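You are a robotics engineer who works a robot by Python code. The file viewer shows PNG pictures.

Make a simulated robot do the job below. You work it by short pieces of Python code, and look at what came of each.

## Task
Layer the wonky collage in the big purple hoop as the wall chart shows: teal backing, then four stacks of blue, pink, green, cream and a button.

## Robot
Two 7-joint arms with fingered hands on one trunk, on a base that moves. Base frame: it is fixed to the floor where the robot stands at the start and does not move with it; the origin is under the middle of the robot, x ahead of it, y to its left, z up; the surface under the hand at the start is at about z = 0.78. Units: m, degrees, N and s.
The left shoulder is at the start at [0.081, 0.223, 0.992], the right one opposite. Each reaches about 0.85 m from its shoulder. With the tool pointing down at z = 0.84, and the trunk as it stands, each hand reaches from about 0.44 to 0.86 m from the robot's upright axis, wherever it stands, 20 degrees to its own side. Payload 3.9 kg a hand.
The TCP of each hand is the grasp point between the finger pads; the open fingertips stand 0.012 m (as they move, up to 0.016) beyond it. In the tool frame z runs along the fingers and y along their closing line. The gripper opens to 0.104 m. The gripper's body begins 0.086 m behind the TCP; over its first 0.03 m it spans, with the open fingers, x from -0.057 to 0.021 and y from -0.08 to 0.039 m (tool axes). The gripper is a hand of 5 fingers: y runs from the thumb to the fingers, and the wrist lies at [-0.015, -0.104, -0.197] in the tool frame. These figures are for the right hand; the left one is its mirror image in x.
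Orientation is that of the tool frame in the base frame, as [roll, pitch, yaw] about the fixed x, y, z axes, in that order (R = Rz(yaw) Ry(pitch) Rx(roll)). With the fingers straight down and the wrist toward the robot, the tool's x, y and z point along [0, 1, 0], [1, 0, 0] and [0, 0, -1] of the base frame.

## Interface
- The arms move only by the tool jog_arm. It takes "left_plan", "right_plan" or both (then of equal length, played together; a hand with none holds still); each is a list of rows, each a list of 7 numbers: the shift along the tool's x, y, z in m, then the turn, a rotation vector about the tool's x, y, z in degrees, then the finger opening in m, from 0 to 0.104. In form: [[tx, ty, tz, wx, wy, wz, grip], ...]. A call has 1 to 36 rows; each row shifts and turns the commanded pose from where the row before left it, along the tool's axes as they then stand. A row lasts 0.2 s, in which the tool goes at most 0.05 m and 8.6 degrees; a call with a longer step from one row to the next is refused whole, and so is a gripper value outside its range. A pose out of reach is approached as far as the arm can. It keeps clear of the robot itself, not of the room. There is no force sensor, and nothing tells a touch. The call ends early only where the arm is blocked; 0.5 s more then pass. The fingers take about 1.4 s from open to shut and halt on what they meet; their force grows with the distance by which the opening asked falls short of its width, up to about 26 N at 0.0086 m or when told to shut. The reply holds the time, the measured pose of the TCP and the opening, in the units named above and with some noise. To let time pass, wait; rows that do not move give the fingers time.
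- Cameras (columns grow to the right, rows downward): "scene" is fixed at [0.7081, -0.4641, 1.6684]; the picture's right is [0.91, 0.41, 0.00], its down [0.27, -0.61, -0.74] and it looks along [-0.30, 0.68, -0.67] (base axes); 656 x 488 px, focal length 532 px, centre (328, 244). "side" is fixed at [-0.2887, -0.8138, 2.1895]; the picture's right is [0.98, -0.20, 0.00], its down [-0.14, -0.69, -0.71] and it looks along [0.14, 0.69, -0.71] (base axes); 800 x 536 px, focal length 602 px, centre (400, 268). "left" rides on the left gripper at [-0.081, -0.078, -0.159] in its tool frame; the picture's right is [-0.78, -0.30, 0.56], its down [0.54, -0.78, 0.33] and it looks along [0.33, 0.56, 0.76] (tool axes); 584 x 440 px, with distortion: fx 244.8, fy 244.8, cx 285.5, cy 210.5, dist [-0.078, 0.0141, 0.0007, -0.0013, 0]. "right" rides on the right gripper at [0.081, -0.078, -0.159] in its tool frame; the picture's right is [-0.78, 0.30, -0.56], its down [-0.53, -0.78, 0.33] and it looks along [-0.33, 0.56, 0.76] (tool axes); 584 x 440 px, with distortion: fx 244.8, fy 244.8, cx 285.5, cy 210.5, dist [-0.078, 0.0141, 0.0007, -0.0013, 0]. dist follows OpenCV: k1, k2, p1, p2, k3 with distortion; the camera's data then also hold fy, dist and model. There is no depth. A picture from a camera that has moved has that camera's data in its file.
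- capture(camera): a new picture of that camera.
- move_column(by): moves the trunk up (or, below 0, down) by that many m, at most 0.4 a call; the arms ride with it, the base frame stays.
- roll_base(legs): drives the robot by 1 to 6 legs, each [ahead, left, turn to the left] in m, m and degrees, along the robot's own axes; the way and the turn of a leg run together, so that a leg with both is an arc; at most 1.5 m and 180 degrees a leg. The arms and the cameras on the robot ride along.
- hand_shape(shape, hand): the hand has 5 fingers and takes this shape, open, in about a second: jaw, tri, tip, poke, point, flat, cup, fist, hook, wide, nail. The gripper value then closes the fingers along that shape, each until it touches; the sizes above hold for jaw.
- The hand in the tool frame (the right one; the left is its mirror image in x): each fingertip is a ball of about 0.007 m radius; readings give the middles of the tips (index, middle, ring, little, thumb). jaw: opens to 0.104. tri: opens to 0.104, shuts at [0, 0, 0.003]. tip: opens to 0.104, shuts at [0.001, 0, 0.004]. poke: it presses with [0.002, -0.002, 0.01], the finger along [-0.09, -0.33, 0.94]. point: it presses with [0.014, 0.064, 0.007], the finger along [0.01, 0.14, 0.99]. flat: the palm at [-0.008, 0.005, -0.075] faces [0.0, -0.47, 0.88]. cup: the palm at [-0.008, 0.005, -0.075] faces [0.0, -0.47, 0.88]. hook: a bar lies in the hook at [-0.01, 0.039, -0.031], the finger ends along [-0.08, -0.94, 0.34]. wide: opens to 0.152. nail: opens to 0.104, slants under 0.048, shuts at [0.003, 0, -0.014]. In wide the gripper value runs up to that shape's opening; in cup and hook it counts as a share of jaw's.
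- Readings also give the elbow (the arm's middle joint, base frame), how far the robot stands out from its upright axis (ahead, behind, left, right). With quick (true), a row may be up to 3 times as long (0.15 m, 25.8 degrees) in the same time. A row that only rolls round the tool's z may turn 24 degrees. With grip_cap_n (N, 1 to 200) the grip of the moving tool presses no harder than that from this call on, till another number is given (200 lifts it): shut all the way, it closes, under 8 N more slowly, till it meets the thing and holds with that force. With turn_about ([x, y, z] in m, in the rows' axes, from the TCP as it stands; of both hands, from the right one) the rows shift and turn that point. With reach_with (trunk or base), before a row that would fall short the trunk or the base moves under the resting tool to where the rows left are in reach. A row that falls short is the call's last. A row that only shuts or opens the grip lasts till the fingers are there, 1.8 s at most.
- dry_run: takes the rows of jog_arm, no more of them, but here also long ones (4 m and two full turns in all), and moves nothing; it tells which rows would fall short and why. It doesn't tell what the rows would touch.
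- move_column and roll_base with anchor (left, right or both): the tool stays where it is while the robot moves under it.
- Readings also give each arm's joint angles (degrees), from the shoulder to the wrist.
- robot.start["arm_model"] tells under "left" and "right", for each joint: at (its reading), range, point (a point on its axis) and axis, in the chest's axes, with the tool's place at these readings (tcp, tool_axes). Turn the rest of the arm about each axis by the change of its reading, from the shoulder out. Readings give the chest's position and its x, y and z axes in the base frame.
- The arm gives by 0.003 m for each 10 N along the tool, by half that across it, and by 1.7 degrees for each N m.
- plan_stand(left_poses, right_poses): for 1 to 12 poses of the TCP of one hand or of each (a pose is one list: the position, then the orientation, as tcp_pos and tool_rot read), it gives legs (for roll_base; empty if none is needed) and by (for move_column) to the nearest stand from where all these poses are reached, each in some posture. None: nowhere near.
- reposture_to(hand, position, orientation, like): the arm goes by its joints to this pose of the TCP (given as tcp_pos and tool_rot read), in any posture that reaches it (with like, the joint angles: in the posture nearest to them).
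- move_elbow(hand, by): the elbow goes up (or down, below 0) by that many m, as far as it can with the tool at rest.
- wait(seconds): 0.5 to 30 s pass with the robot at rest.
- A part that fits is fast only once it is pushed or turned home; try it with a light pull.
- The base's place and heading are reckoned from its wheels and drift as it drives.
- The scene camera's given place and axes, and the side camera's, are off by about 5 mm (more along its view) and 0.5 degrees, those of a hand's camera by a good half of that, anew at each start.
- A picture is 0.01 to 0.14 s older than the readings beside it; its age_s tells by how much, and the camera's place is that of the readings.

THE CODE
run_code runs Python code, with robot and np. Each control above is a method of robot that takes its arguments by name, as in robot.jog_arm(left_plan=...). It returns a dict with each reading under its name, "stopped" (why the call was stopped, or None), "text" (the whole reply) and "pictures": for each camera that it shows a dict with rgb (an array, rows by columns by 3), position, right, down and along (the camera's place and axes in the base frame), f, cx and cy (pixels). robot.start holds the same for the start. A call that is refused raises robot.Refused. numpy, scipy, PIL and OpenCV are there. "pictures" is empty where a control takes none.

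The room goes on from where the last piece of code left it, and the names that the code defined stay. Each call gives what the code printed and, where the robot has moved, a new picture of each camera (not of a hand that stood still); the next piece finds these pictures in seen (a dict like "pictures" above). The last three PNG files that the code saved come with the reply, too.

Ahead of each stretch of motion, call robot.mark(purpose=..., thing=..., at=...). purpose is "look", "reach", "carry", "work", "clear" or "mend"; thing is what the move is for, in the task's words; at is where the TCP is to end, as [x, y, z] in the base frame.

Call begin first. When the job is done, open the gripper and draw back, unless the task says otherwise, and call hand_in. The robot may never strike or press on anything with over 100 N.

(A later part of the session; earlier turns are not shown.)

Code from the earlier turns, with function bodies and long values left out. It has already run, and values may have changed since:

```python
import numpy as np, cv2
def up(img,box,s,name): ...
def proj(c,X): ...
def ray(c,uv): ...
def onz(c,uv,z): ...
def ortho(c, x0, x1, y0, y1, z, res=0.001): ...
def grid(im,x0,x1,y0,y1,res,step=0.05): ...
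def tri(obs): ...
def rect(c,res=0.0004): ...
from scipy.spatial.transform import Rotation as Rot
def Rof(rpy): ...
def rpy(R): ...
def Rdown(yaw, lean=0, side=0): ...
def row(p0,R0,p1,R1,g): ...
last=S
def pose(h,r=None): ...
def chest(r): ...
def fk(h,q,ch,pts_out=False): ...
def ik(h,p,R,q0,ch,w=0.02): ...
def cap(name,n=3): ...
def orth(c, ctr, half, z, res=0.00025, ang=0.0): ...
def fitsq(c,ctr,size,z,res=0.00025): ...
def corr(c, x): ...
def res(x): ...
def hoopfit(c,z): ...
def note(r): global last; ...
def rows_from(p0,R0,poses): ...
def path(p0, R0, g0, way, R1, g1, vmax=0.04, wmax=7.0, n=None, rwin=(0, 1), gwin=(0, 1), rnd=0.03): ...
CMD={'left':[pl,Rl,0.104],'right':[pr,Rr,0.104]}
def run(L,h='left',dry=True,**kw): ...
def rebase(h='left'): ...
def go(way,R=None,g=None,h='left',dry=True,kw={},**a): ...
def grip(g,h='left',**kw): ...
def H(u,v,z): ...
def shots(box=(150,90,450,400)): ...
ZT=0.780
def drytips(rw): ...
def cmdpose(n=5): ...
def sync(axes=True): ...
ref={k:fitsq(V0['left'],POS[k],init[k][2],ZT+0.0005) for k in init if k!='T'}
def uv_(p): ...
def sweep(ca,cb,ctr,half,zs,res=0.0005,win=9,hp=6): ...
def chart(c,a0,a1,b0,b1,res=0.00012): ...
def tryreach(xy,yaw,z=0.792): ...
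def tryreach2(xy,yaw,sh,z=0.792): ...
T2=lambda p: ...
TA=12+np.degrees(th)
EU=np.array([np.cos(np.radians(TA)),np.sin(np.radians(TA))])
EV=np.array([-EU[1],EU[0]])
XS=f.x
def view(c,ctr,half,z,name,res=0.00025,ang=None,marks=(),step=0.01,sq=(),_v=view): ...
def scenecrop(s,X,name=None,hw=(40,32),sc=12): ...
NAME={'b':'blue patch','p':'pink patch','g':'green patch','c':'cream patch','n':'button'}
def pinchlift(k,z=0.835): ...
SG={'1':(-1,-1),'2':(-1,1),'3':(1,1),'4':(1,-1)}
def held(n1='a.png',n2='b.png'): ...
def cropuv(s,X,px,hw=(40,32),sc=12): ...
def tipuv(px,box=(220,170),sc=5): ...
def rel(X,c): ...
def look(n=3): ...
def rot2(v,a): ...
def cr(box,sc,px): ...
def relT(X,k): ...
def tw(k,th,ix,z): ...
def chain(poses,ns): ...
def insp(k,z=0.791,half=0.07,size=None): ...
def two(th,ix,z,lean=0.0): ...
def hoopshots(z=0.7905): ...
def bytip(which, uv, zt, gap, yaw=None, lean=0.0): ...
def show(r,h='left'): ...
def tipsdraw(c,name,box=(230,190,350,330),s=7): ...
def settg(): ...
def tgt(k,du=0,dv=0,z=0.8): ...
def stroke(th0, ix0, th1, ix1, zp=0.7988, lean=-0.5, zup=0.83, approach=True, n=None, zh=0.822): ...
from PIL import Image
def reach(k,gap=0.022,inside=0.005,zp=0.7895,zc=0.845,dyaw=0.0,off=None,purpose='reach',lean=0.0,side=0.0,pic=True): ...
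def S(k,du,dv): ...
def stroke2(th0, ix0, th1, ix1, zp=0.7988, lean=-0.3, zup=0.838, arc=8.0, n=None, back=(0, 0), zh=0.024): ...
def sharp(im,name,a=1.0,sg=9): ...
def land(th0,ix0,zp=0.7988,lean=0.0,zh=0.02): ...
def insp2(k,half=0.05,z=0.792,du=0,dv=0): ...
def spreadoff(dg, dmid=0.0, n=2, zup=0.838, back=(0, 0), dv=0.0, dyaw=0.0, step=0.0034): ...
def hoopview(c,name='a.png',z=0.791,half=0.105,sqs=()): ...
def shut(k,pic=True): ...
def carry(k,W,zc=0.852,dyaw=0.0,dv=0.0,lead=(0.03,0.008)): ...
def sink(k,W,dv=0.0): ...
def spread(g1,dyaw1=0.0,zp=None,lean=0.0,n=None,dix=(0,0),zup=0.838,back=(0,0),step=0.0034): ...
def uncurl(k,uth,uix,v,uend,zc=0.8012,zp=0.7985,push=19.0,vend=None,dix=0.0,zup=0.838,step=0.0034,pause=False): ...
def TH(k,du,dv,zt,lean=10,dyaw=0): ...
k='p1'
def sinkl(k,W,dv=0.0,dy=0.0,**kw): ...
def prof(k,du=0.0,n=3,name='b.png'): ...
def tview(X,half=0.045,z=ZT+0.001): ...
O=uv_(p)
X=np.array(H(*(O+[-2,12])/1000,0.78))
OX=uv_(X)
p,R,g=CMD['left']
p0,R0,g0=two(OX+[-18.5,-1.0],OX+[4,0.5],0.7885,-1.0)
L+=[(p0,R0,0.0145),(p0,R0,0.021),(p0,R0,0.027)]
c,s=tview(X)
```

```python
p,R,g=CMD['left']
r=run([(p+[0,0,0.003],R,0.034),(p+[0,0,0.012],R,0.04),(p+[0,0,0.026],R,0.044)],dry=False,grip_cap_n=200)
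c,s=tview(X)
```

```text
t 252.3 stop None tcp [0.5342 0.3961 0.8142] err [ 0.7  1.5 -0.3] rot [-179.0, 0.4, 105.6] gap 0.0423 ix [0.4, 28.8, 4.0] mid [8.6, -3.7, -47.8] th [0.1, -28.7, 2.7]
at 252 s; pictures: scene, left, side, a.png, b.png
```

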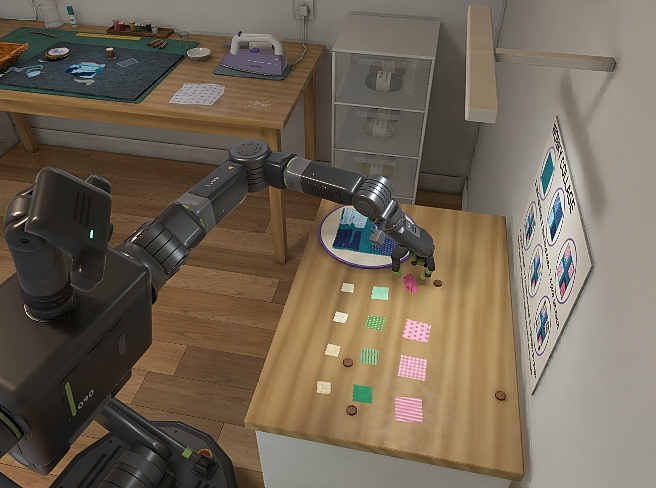

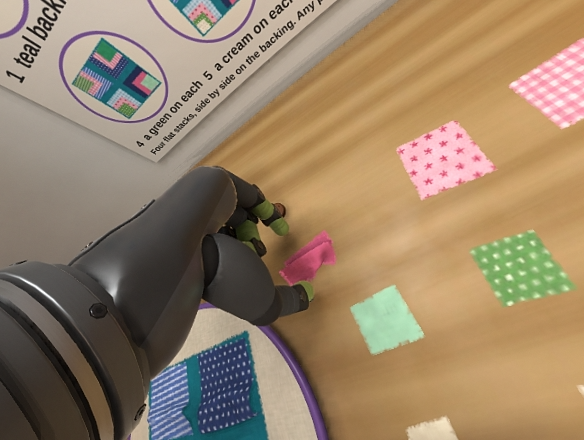

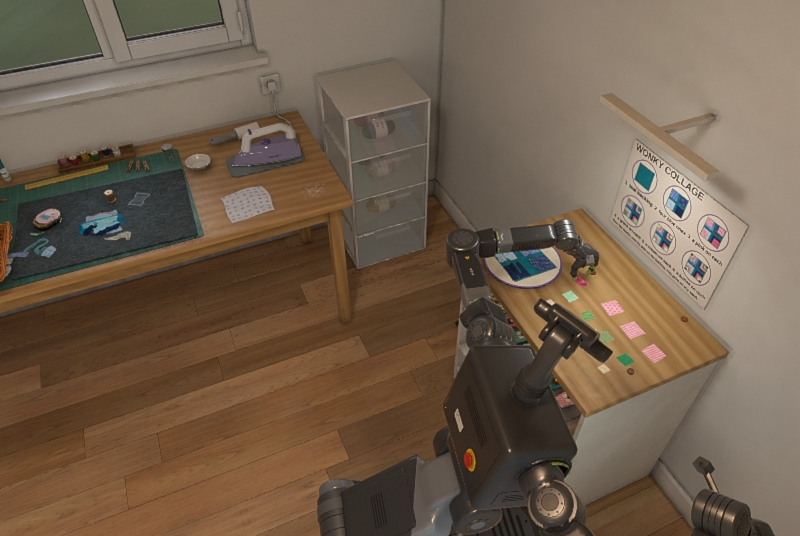

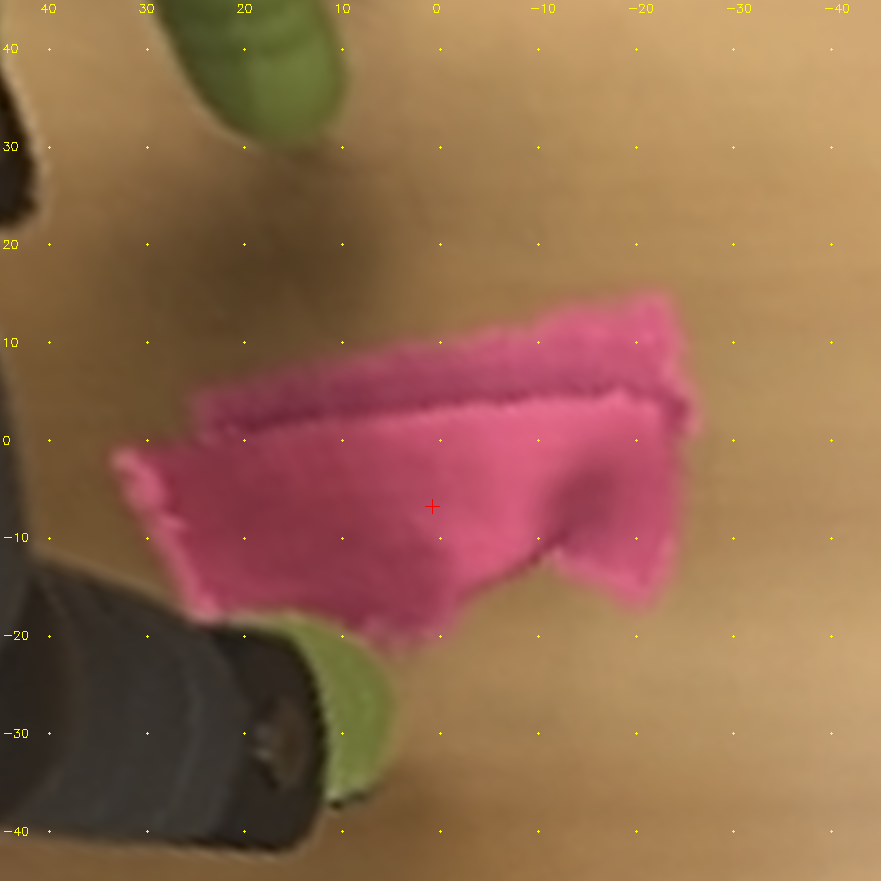

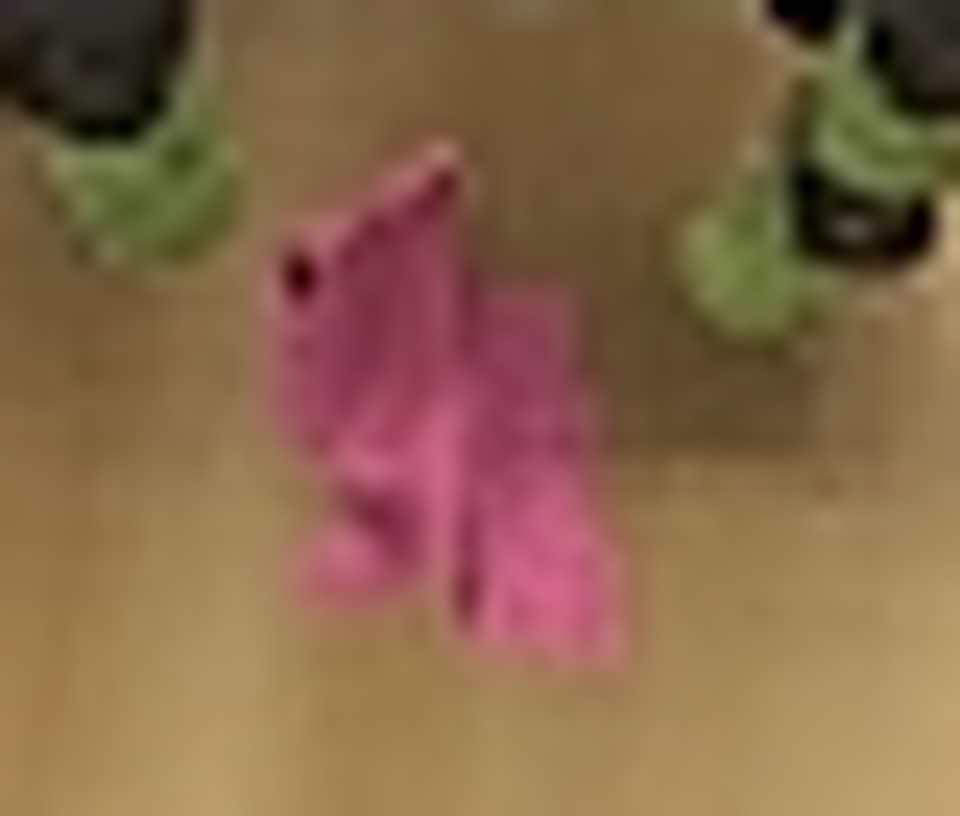

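```python
p,R,g=CMD['left']
p0,R0,g0=two(OX+[-14,2.0],OX+[4.5,2.8],0.7885,-0.8)
L=[(p0+[0,0,0.027],R0,0.025),(p0+[0,0,0.027],R0,g0),(p0+[0,0,0.027],R0,g0),(p0+[0,0,0.023],R0,g0),(p0+[0,0,0.016],R0,g0),(p0+[0,0,0.009],R0,g0),(p0+[0,0,0.004],R0,g0),(p0,R0,g0)]
r=run(L,grip_cap_n=1)
c,s=tview(X); print(uv_(c['tcp']+c['R']@c['tips'][4])-uv_(X),uv_(c['tcp']+c['R']@c['tips'][0])-uv_(X))
```

```text
t 255.6 stop None tcp [0.5363 0.3979 0.7922] err [0.9 0.2 3.7] rot [-179.8, 0.2, 104.4] gap 0.0055 ix [-0.3, 9.6, 4.2] mid [9.2, -3.3, -46.3] th [-1.2, -11.8, 3.0]
[-15.4   0.9] [5.9 2.8]
at 256 s; pictures: scene, left, side, a.png, b.png
```

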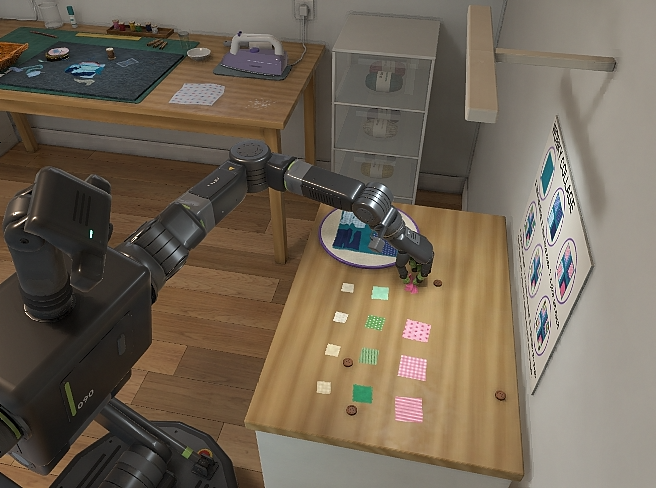

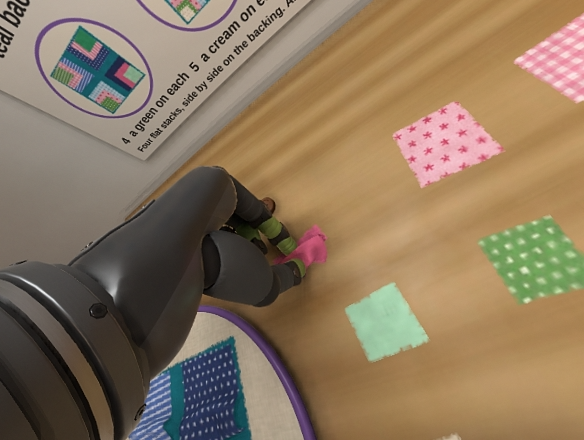

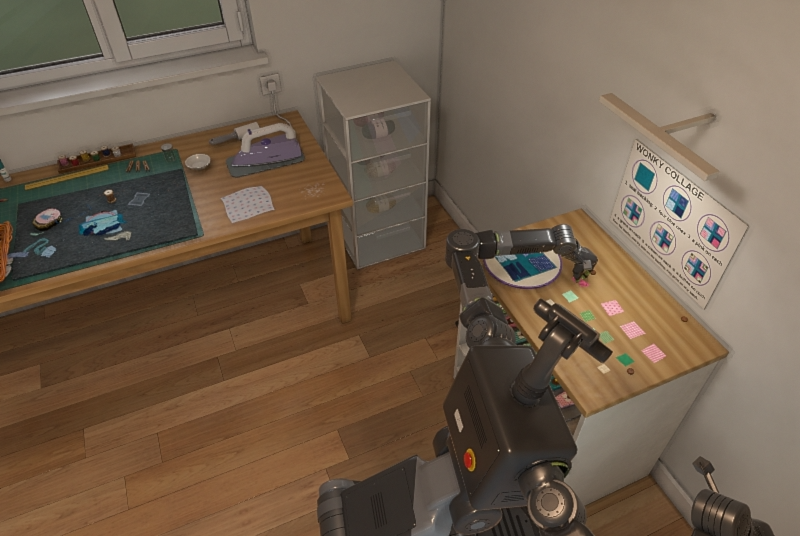

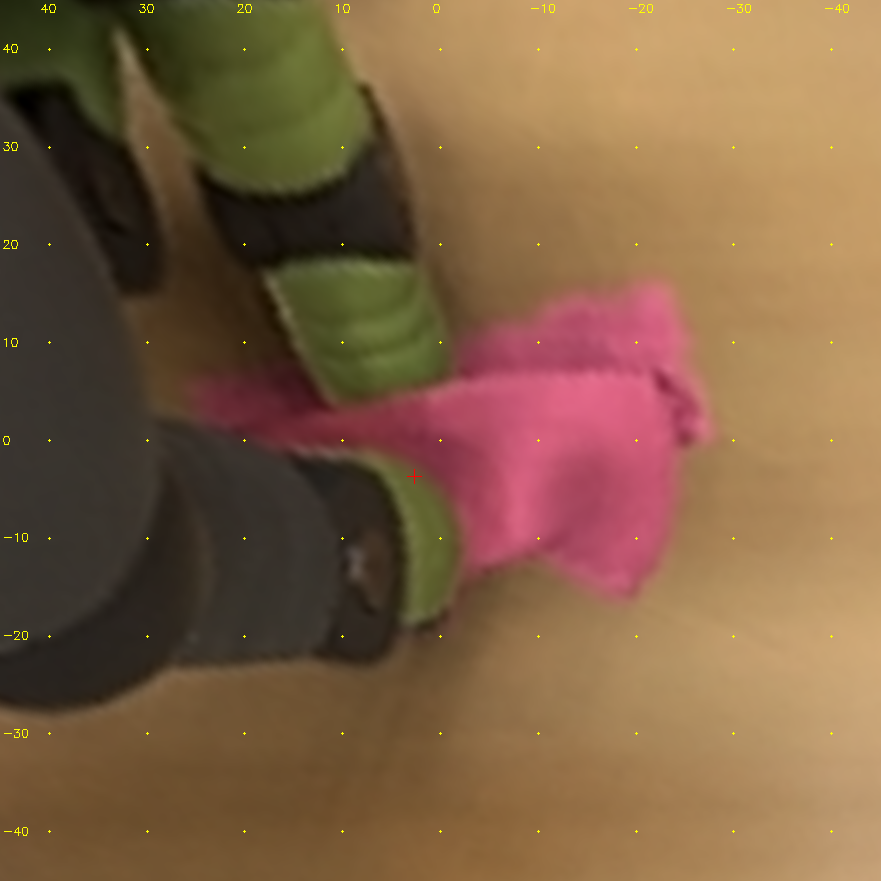

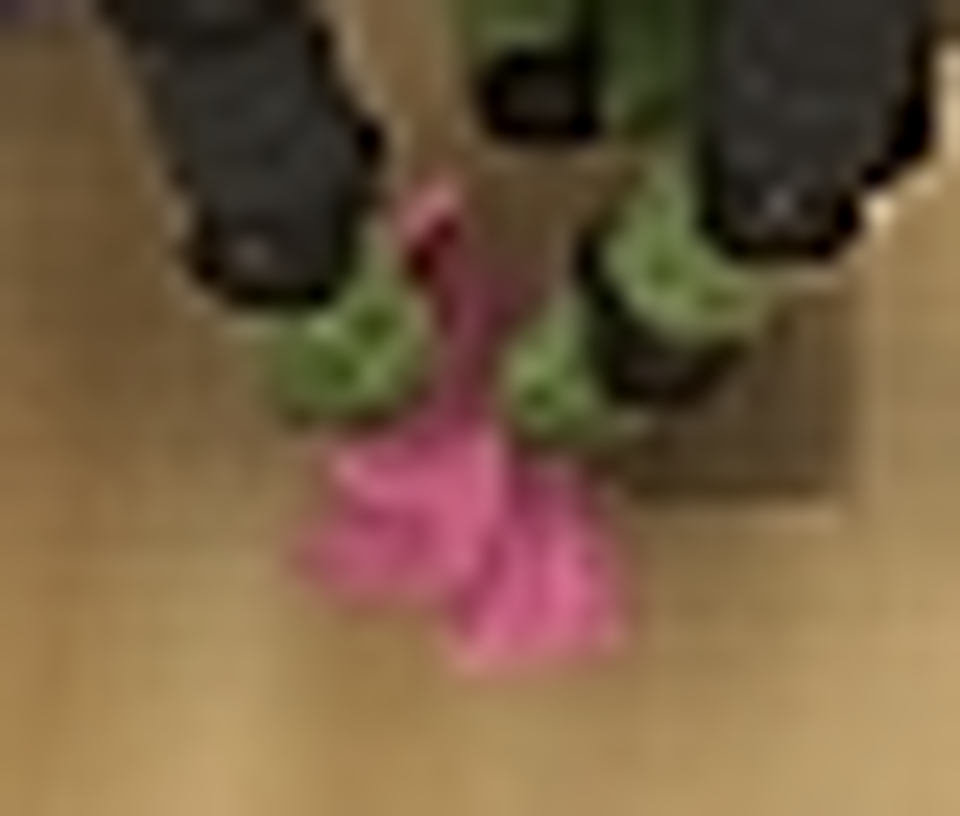

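```python
L=[two(OX+[u_,2.0-(-14-u_)*0.09],OX+[4.5,2.8],0.7885,-0.8) for u_ in (-20,-26.5,-33,-39)]
r=run(L,grip_cap_n=1)
X2=np.array(H(*(OX+[-14,0])/1000,0.78)); c,s=tview(X2); print(uv_(c['tcp']+c['R']@c['tips'][4])-uv_(X2),uv_(c['tcp']+c['R']@c['tips'][0])-uv_(X2))
```

```text
t 256.9 stop None tcp [0.5244 0.3934 0.7922] err [ 1.  -0.6  3.7] rot [-179.6, 0.0, 105.4] gap 0.0365 ix [0.1, 24.6, 2.9] mid [8.2, -4.2, -48.1] th [0.0, -23.8, 3.2]
[-26.6  -0.6] [21.7  2.5]
at 257 s; pictures: scene, left, side, a.png, b.png
```

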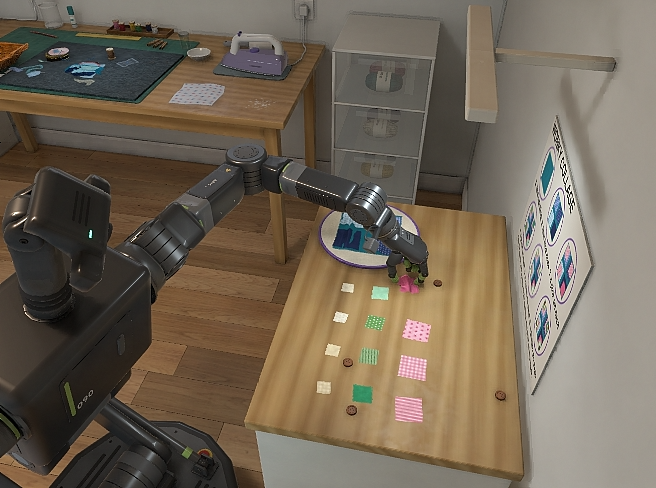

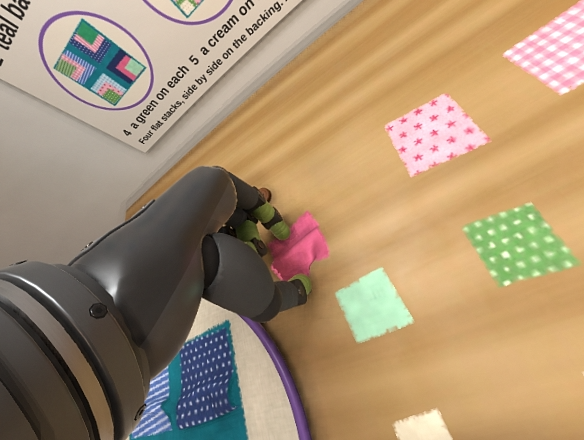

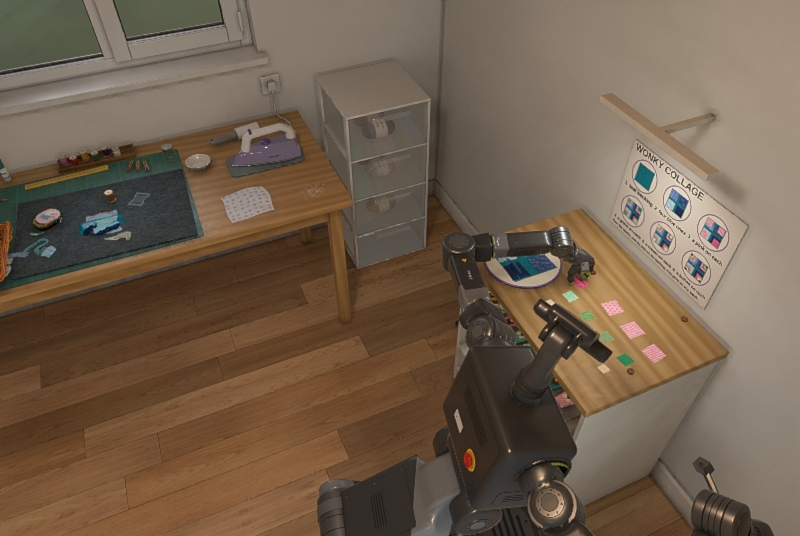

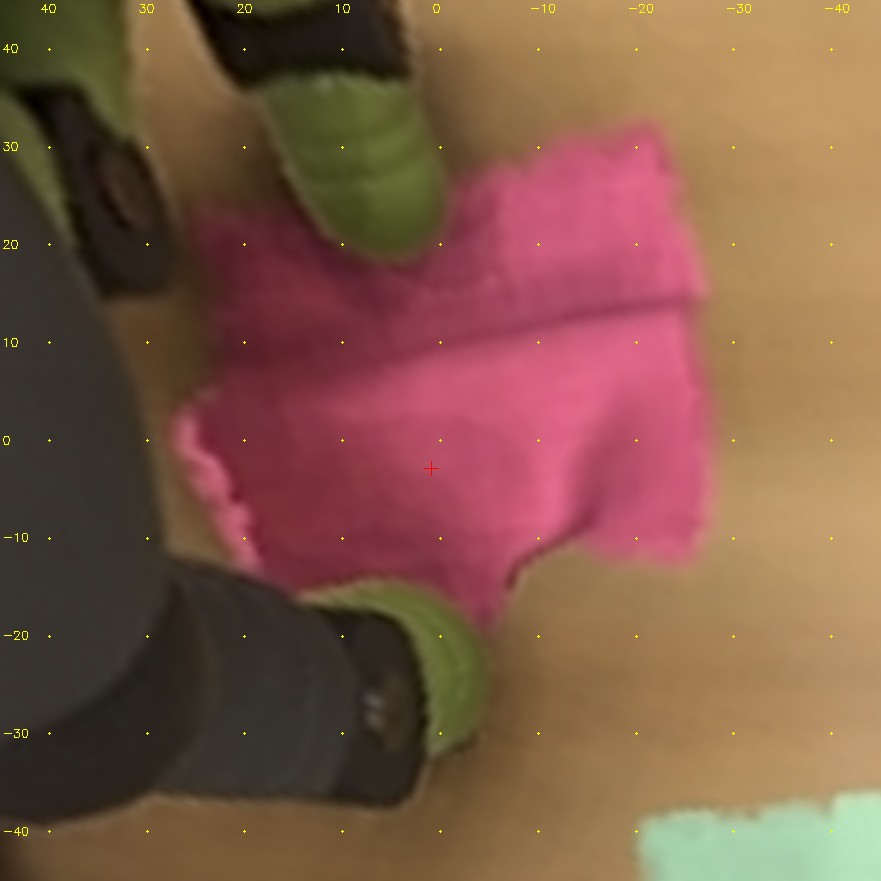

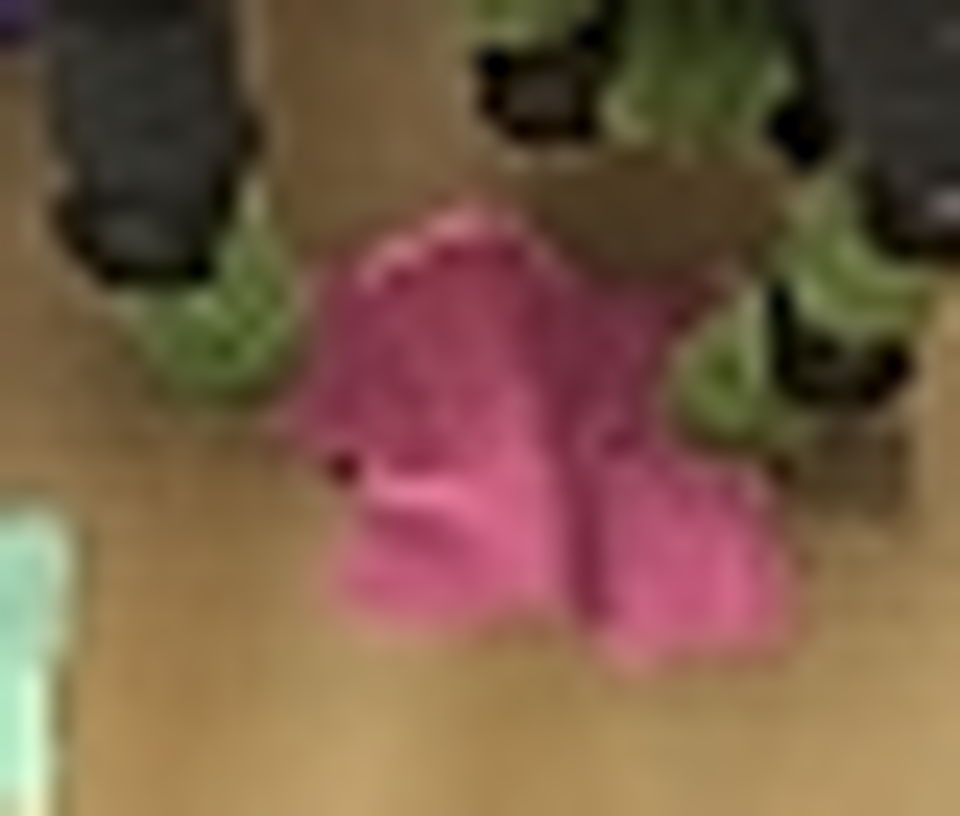

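```python
def opx(c,ctr,du,dv,z):  # pixel of a point read off an ortho view
    return proj(c,np.r_[np.array(ctr[:2])+du/1000*EU+dv/1000*EV,z])
sc_=corr(s,XS); X0=np.r_[X2[:2],0.785]
for nm,a,b in [('ripple',(-11.3,-10),(350,480)),('left crest',(1.5,27),(480,205)),('far right',(32,-21.5),(790,650)),('near right',(-12.5,-25.5),(335,600)),('right valley',(14.5,-27),(610,655)),('right crest',(4,-27.5),(510,605))]:
    Xq,e=tri([(c,opx(c,X2,*a,ZT+0.001)),(sc_,cropuv(s,X0,b,hw=(20,17),sc=24))]); print(nm,uv_(Xq)-uv_(X2),round((Xq[2]-ZT)*1000,1),e)
# reach check for diagonal pinches
def tryp(xy,yaw,z=0.7895):
    p0,R0,g=CMD['left']; d=robot.dry_run(left_plan=rows_from(p0,R0,[(np.array([p0[0],p0[1],0.84]),R0,0.02),(np.array([xy[0],xy[1],0.84]),Rdown(yaw),0.02),(np.array([xy[0],xy[1],z]),Rdown(yaw),0.02)]))
    return 'every row is in reach' in d['text']
for kk in ['p2','p4','g1','g4','c1','c2','c4']:
    print(kk,[ (dy,tryp(ref[kk][:2],90+ref[kk][2]+dy)) for dy in (-45,45)])
for i in '1234':
    print('slot',i,[(dy,tryp(H(*(np.array(SG[i])*0.06),0),90+TA+dy,0.80)) for dy in (-45,45)])
```

```text
ripple [-11.8 -10.7] 3.1 [array([-0.3, -0.2]), array([-0.1,  0.1])]
left crest [-3.4 19.6] 12.6 [array([-0.2, -0.1]), array([-0. ,  0.1])]
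far right [ 31.8 -21.6] 1.2 [array([0.1, 0. ]), array([ 0., -0.])]
near right [-11.8 -25. ] 0.9 [array([-0.7, -0.5]), array([-0.2,  0.2])]
right valley [ 14.7 -26.8] 1.3 [array([-0.5, -0.3]), array([-0.1,  0.1])]
right crest [  3.7 -27.7] 5.5 [array([-2.1, -1.2]), array([-0.7,  0.5])]
p2 [(-45, True), (45, True)]
p4 [(-45, True), (45, True)]
g1 [(-45, True), (45, True)]
g4 [(-45, True), (45, True)]
c1 [(-45, True), (45, True)]
c2 [(-45, True), (45, True)]
c4 [(-45, True), (45, True)]
slot 1 [(-45, True), (45, True)]
slot 2 [(-45, True), (45, True)]
slot 3 [(-45, False), (45, True)]
slot 4 [(-45, True), (45, True)]
at 257 s; pictures: scene, side
```

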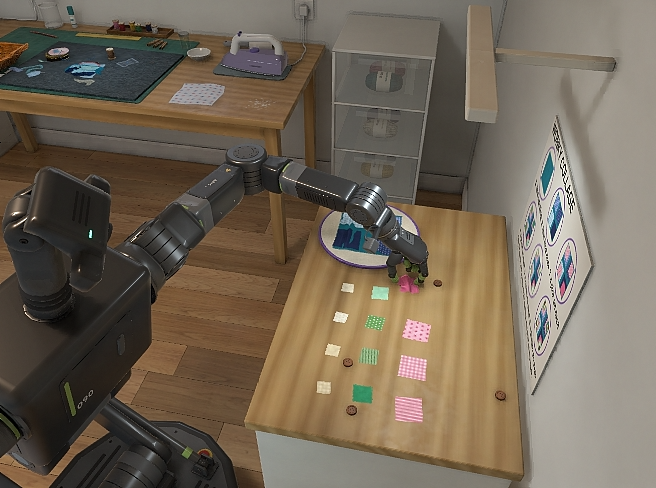

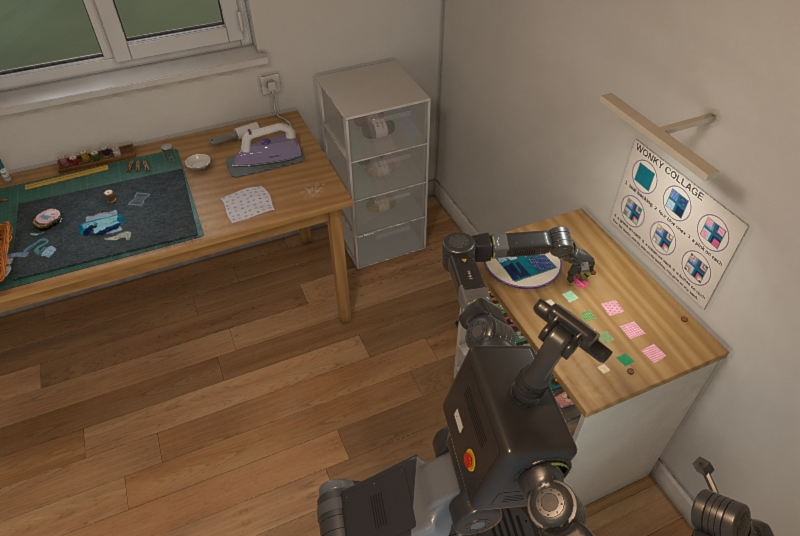

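```python
OX2=uv_(X2); g=0.04
def THo(uv,zt,lean=8,yaw=None,g=None): return bytip('th',uv,zt,CMD['left'][2] if g is None else g,90+TA+4 if yaw is None else yaw,lean)
robot.mark(purpose='mend',thing='pink patch, press it flat',at=[float(v) for v in THo(OX2+[-2,9],0.792,g=g)[0]])
p,R,_=CMD['left']
L=[(p+[0,0,0.012],R,g),THo(OX2+[-16,4],0.811,4,g=g),THo(OX2+[-1,10],0.812,g=g),THo(OX2+[-0.5,10],0.804,g=g),THo(OX2+[-2,10],0.796,g=g),THo(OX2+[-2.5,10],0.789,g=g),THo(OX2+[-2.5,10],0.789,g=g)]
r=run(L,grip_cap_n=1)
c,s=tview(X2); Image.open('a.png').save('c.png')
r=note(robot.wait(seconds=2))
L=[THo(OX2+[-2.5,10],0.797,g=g),THo(OX2+[-2.5,2],0.806,g=g),THo(OX2+[-2,-11],0.805,g=g),THo(OX2+[-2,-12],0.796,g=g),THo(OX2+[-2.5,-12],0.789,g=g),THo(OX2+[-2.5,-12],0.789,g=g),THo(OX2+[-2.5,-12],0.789,g=g),THo(OX2+[-3,-12],0.798,g=g),THo(OX2+[-12,-8],0.81,g=g),THo(OX2+[-26,0],0.818,g=g)]
r=run(L,grip_cap_n=1)
c,s=tview(X2)
```

```text
t 258.6 stop None tcp [0.5473 0.4084 0.7972] err [-0.6 -1.5  4.4] rot [171.8, 0.0, 105.7] gap 0.0411 ix [0.1, 27.7, 4.1] mid [8.6, -4.5, -47.4] th [1.0, -26.5, 2.4]
t 263.0 stop None tcp [0.5273 0.3958 0.8213] err [ 0.4  0.5 -0.5] rot [171.8, 0.0, 105.7] gap 0.0399 ix [0.1, 27.7, 4.1] mid [8.6, -4.5, -47.4] th [-0.7, -28.2, 2.6]
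at 263 s; pictures: scene, left, side, c.png, a.png, b.png
```

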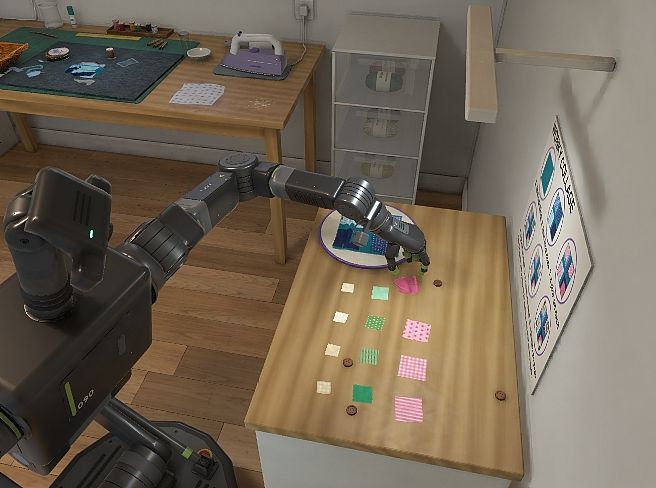

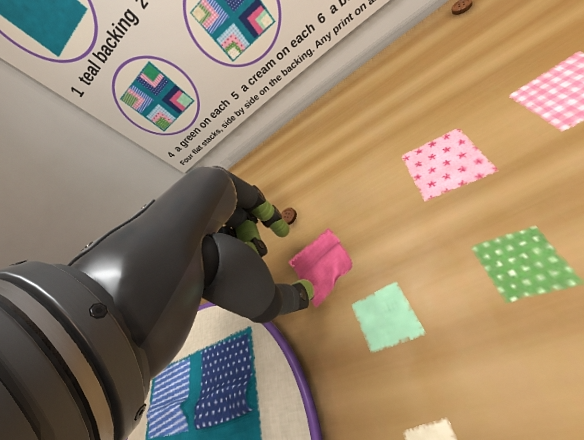

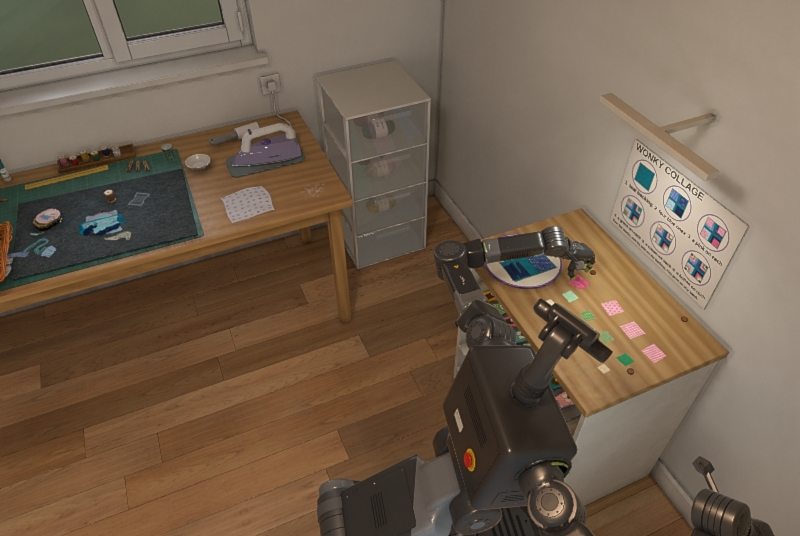

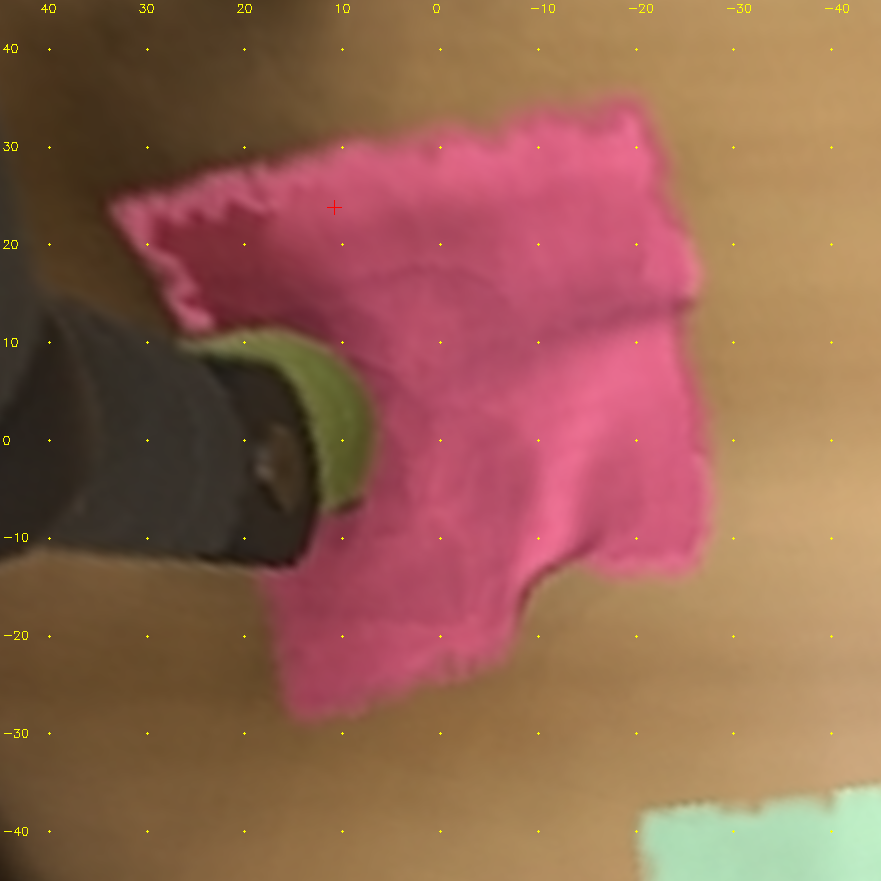

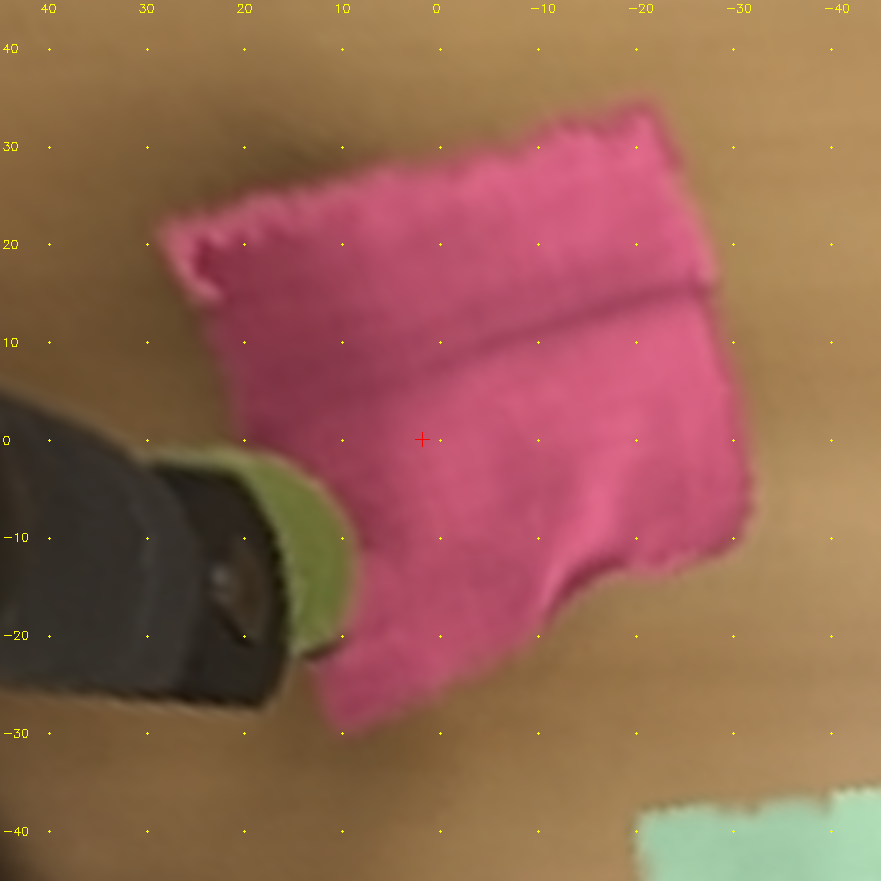

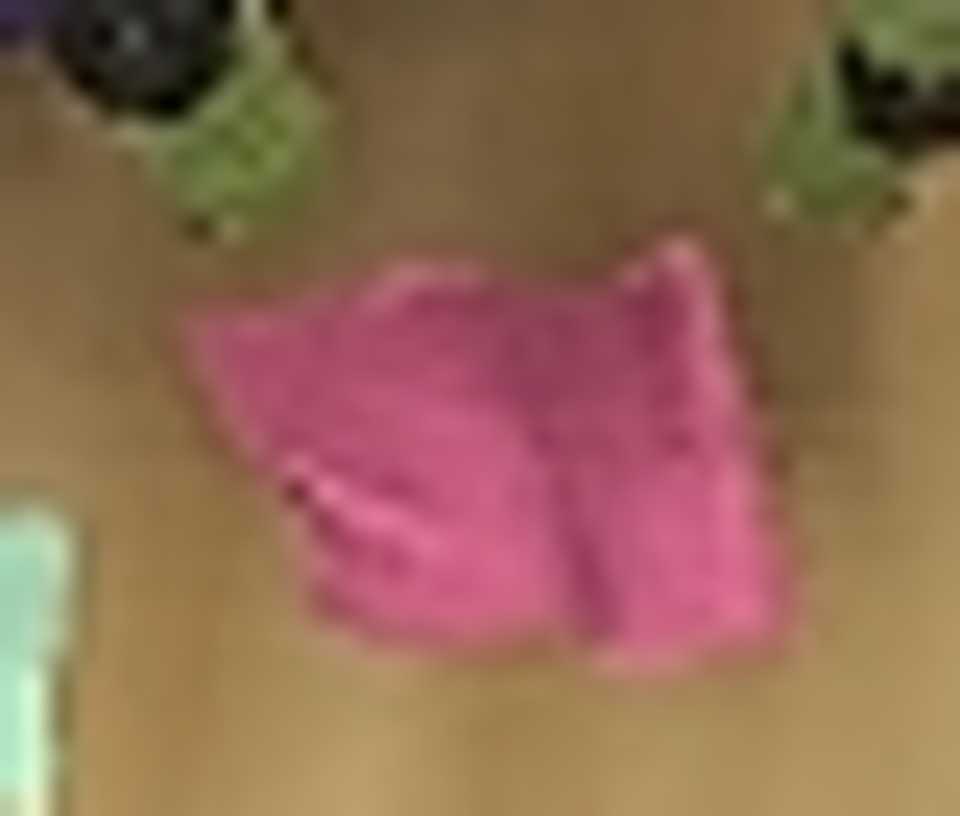

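```python
print(CMD['left'][0],CMD['left'][2],k,last['time'])
CP={}
def reachc(k,corner,ang,out=0.004,inn=0.028,zp=0.7895,zc=0.835,purpose='reach',lean=0.0):
    # corner (xy), ang: direction of the diagonal from that corner (deg, base frame)
    a=np.radians(ang); e=np.array([np.cos(a),np.sin(a)]); gap=out+inn-0.0145
    xy=np.array(corner[:2])+e*((inn-out)/2+0.001); p0=CMD['left'][0]; CP[k]=(np.array(corner[:2]),ang)
    robot.mark(purpose=purpose,thing=NAME[k[0]],at=[float(xy[0]),float(xy[1]),0.7915])
    near=np.linalg.norm(p0[:2]-xy)<0.06; R1=Rdown(90+ang,lean)
    way=[[*xy,0.815],[*xy,zp+0.006]] if near else [[*xy,zc-0.008],[*xy,zp+0.006]]
    if p0[2]<zc-0.012 and not near: way=[[p0[0],p0[1],zc]]+way
    L=[(p,R,gap) for p,R,_ in path(*CMD['left'],way,R1,gap,rwin=(0.02,0.8),vmax=0.045,wmax=8.0)]
    L+=[(np.array([*xy,zp+0.002]),R1,gap),(np.array([*xy,zp]),R1,gap)]
    run(L,grip_cap_n=200); return cview(k,'a.png')
def cview(k,name):
    c=look(); cn,ang=CP[k]; a=np.radians(ang); e=np.array([np.cos(a),np.sin(a)]); D=ref[k][3]*2**.5; hf=max(0.035,D*0.68)
    ctr=cn+e*D/2
    view(c,ctr,hf,ZT+0.0005,name,res=hf/420,ang=ang,sq=[(*ctr,ang+45,ref[k][3])],marks=[c['tcp']]+[c['tcp']+c['R']@c['tips'][i] for i in (0,4)])
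    return c
cn=np.array(H(*(OX2+[-29.5,9.8])/1000,0))
c=reachc('p1',cn,TA-24,purpose='reach'); s=cap('scene',3); scenecrop(s,c['tcp']-[0,0,0.005],'b.png',hw=(22,18),sc=22)
```

```text
[0.52692133 0.3953463  0.82175841] 0.04 p1 263.0
t 265.3 stop None tcp [0.5093 0.3941 0.792 ] err [ 0.6 -0.2  2.5] rot [179.7, 0.2, 77.7] gap 0.0164 ix [-0.1, 14.9, 4.0] mid [8.6, -4.5, -47.4] th [1.4, -16.5, 2.6]
at 265 s; pictures: scene, left, side, a.png, b.png
```

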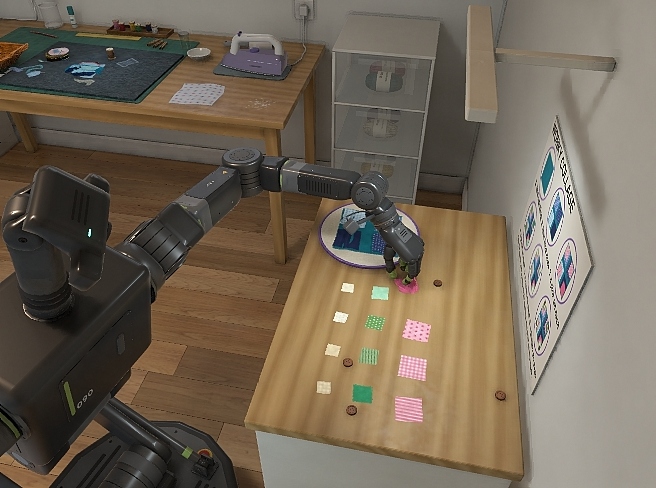

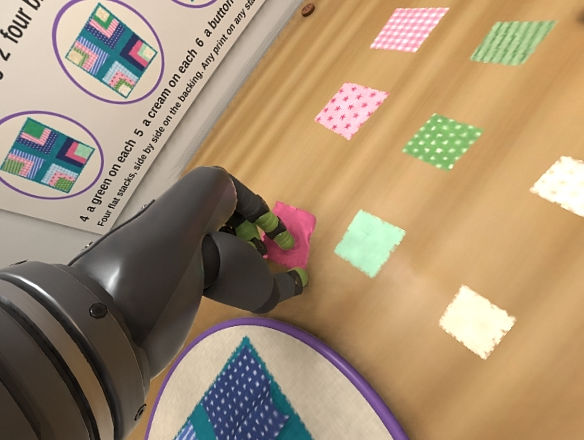

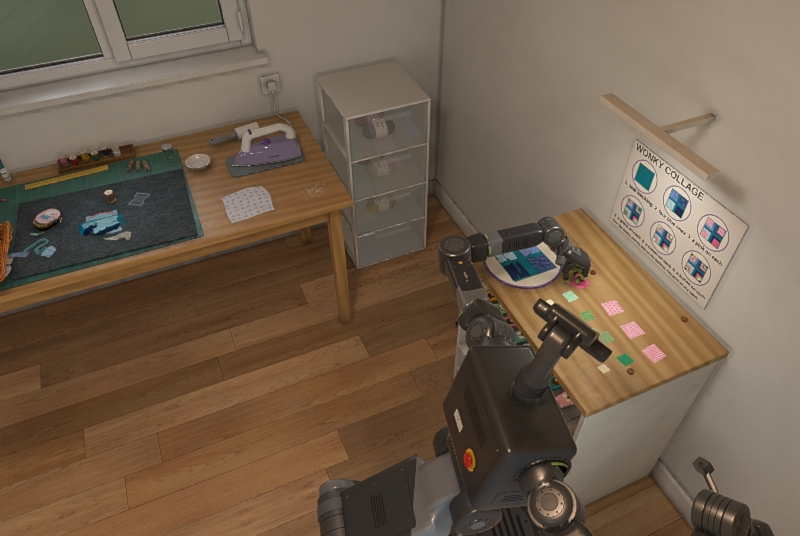

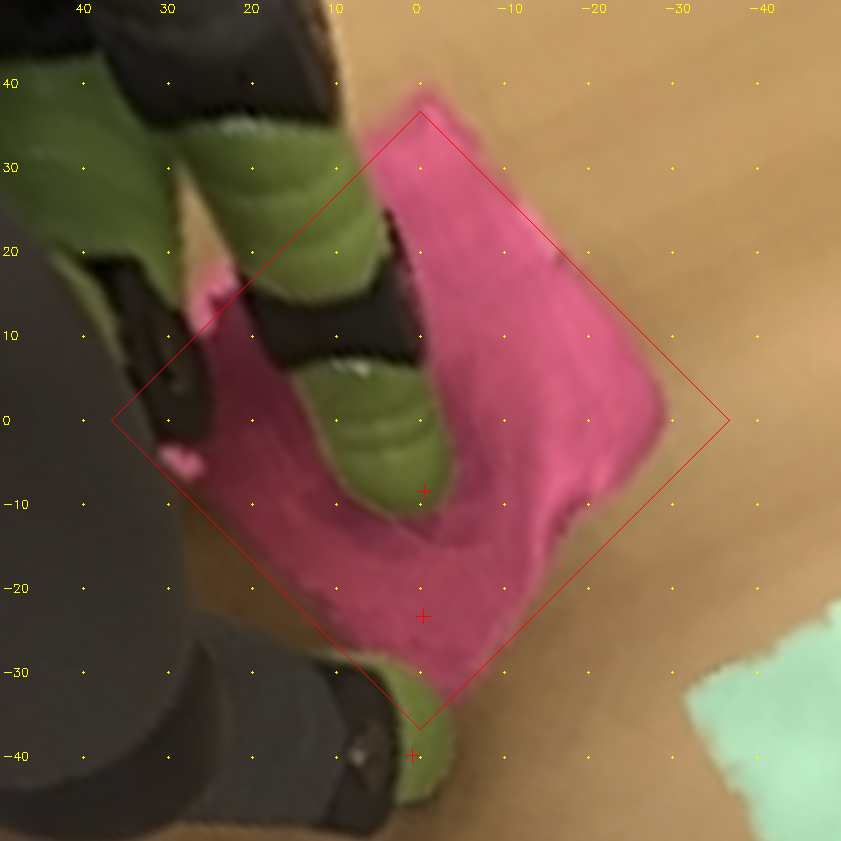

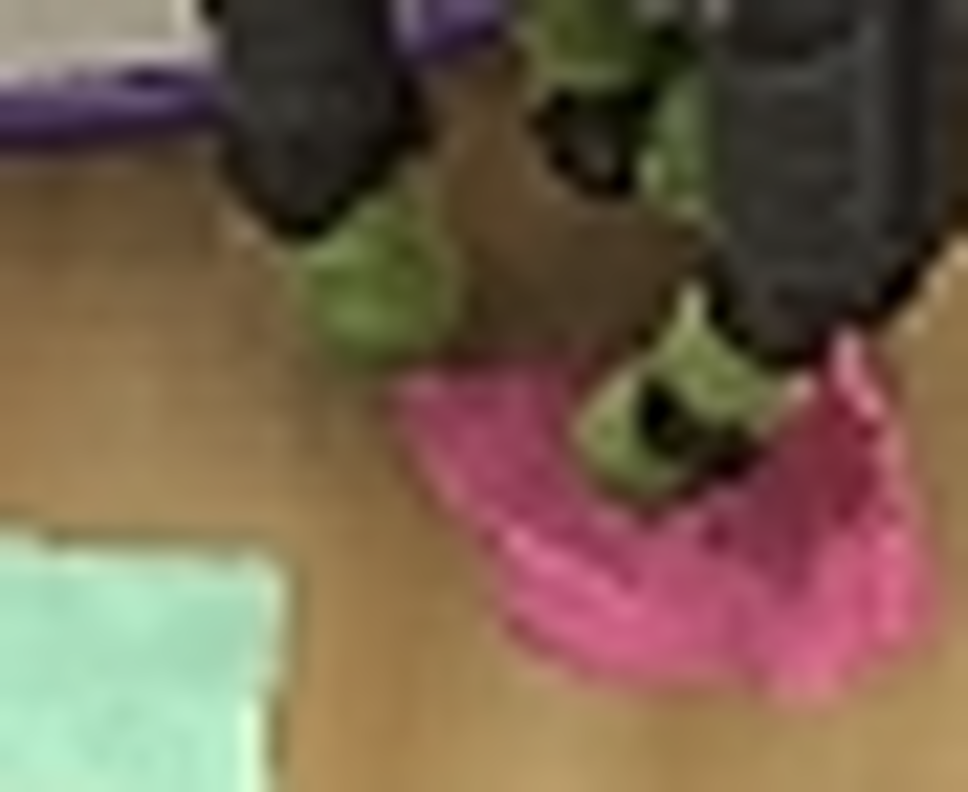

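```python
p,R,g=CMD['left']; e=R[:,1]; l=np.cross([0,0,1],e); R1=Rot.from_euler('z',6,degrees=True).as_matrix()@R; p1=p-l*0.0017
r=run([(p1,R1,g),(p1,R1,0.0),(p1,R1,0.0)],dry=False)
c=cview(k,'a.png'); s=cap('scene',3); scenecrop(s,c['tcp']-[0,0,0.005],'b.png',hw=(22,18),sc=22)
```

```text
t 266.4 stop None tcp [0.5101 0.3928 0.7925] err [1.8 0.2 3. ] rot [179.3, 0.1, 83.6] gap 0.0001 ix [-1.6, 7.4, 5.1] mid [8.6, -4.5, -47.4] th [0.7, -8.2, 3.3]
at 267 s; pictures: scene, left, side, a.png, b.png
```

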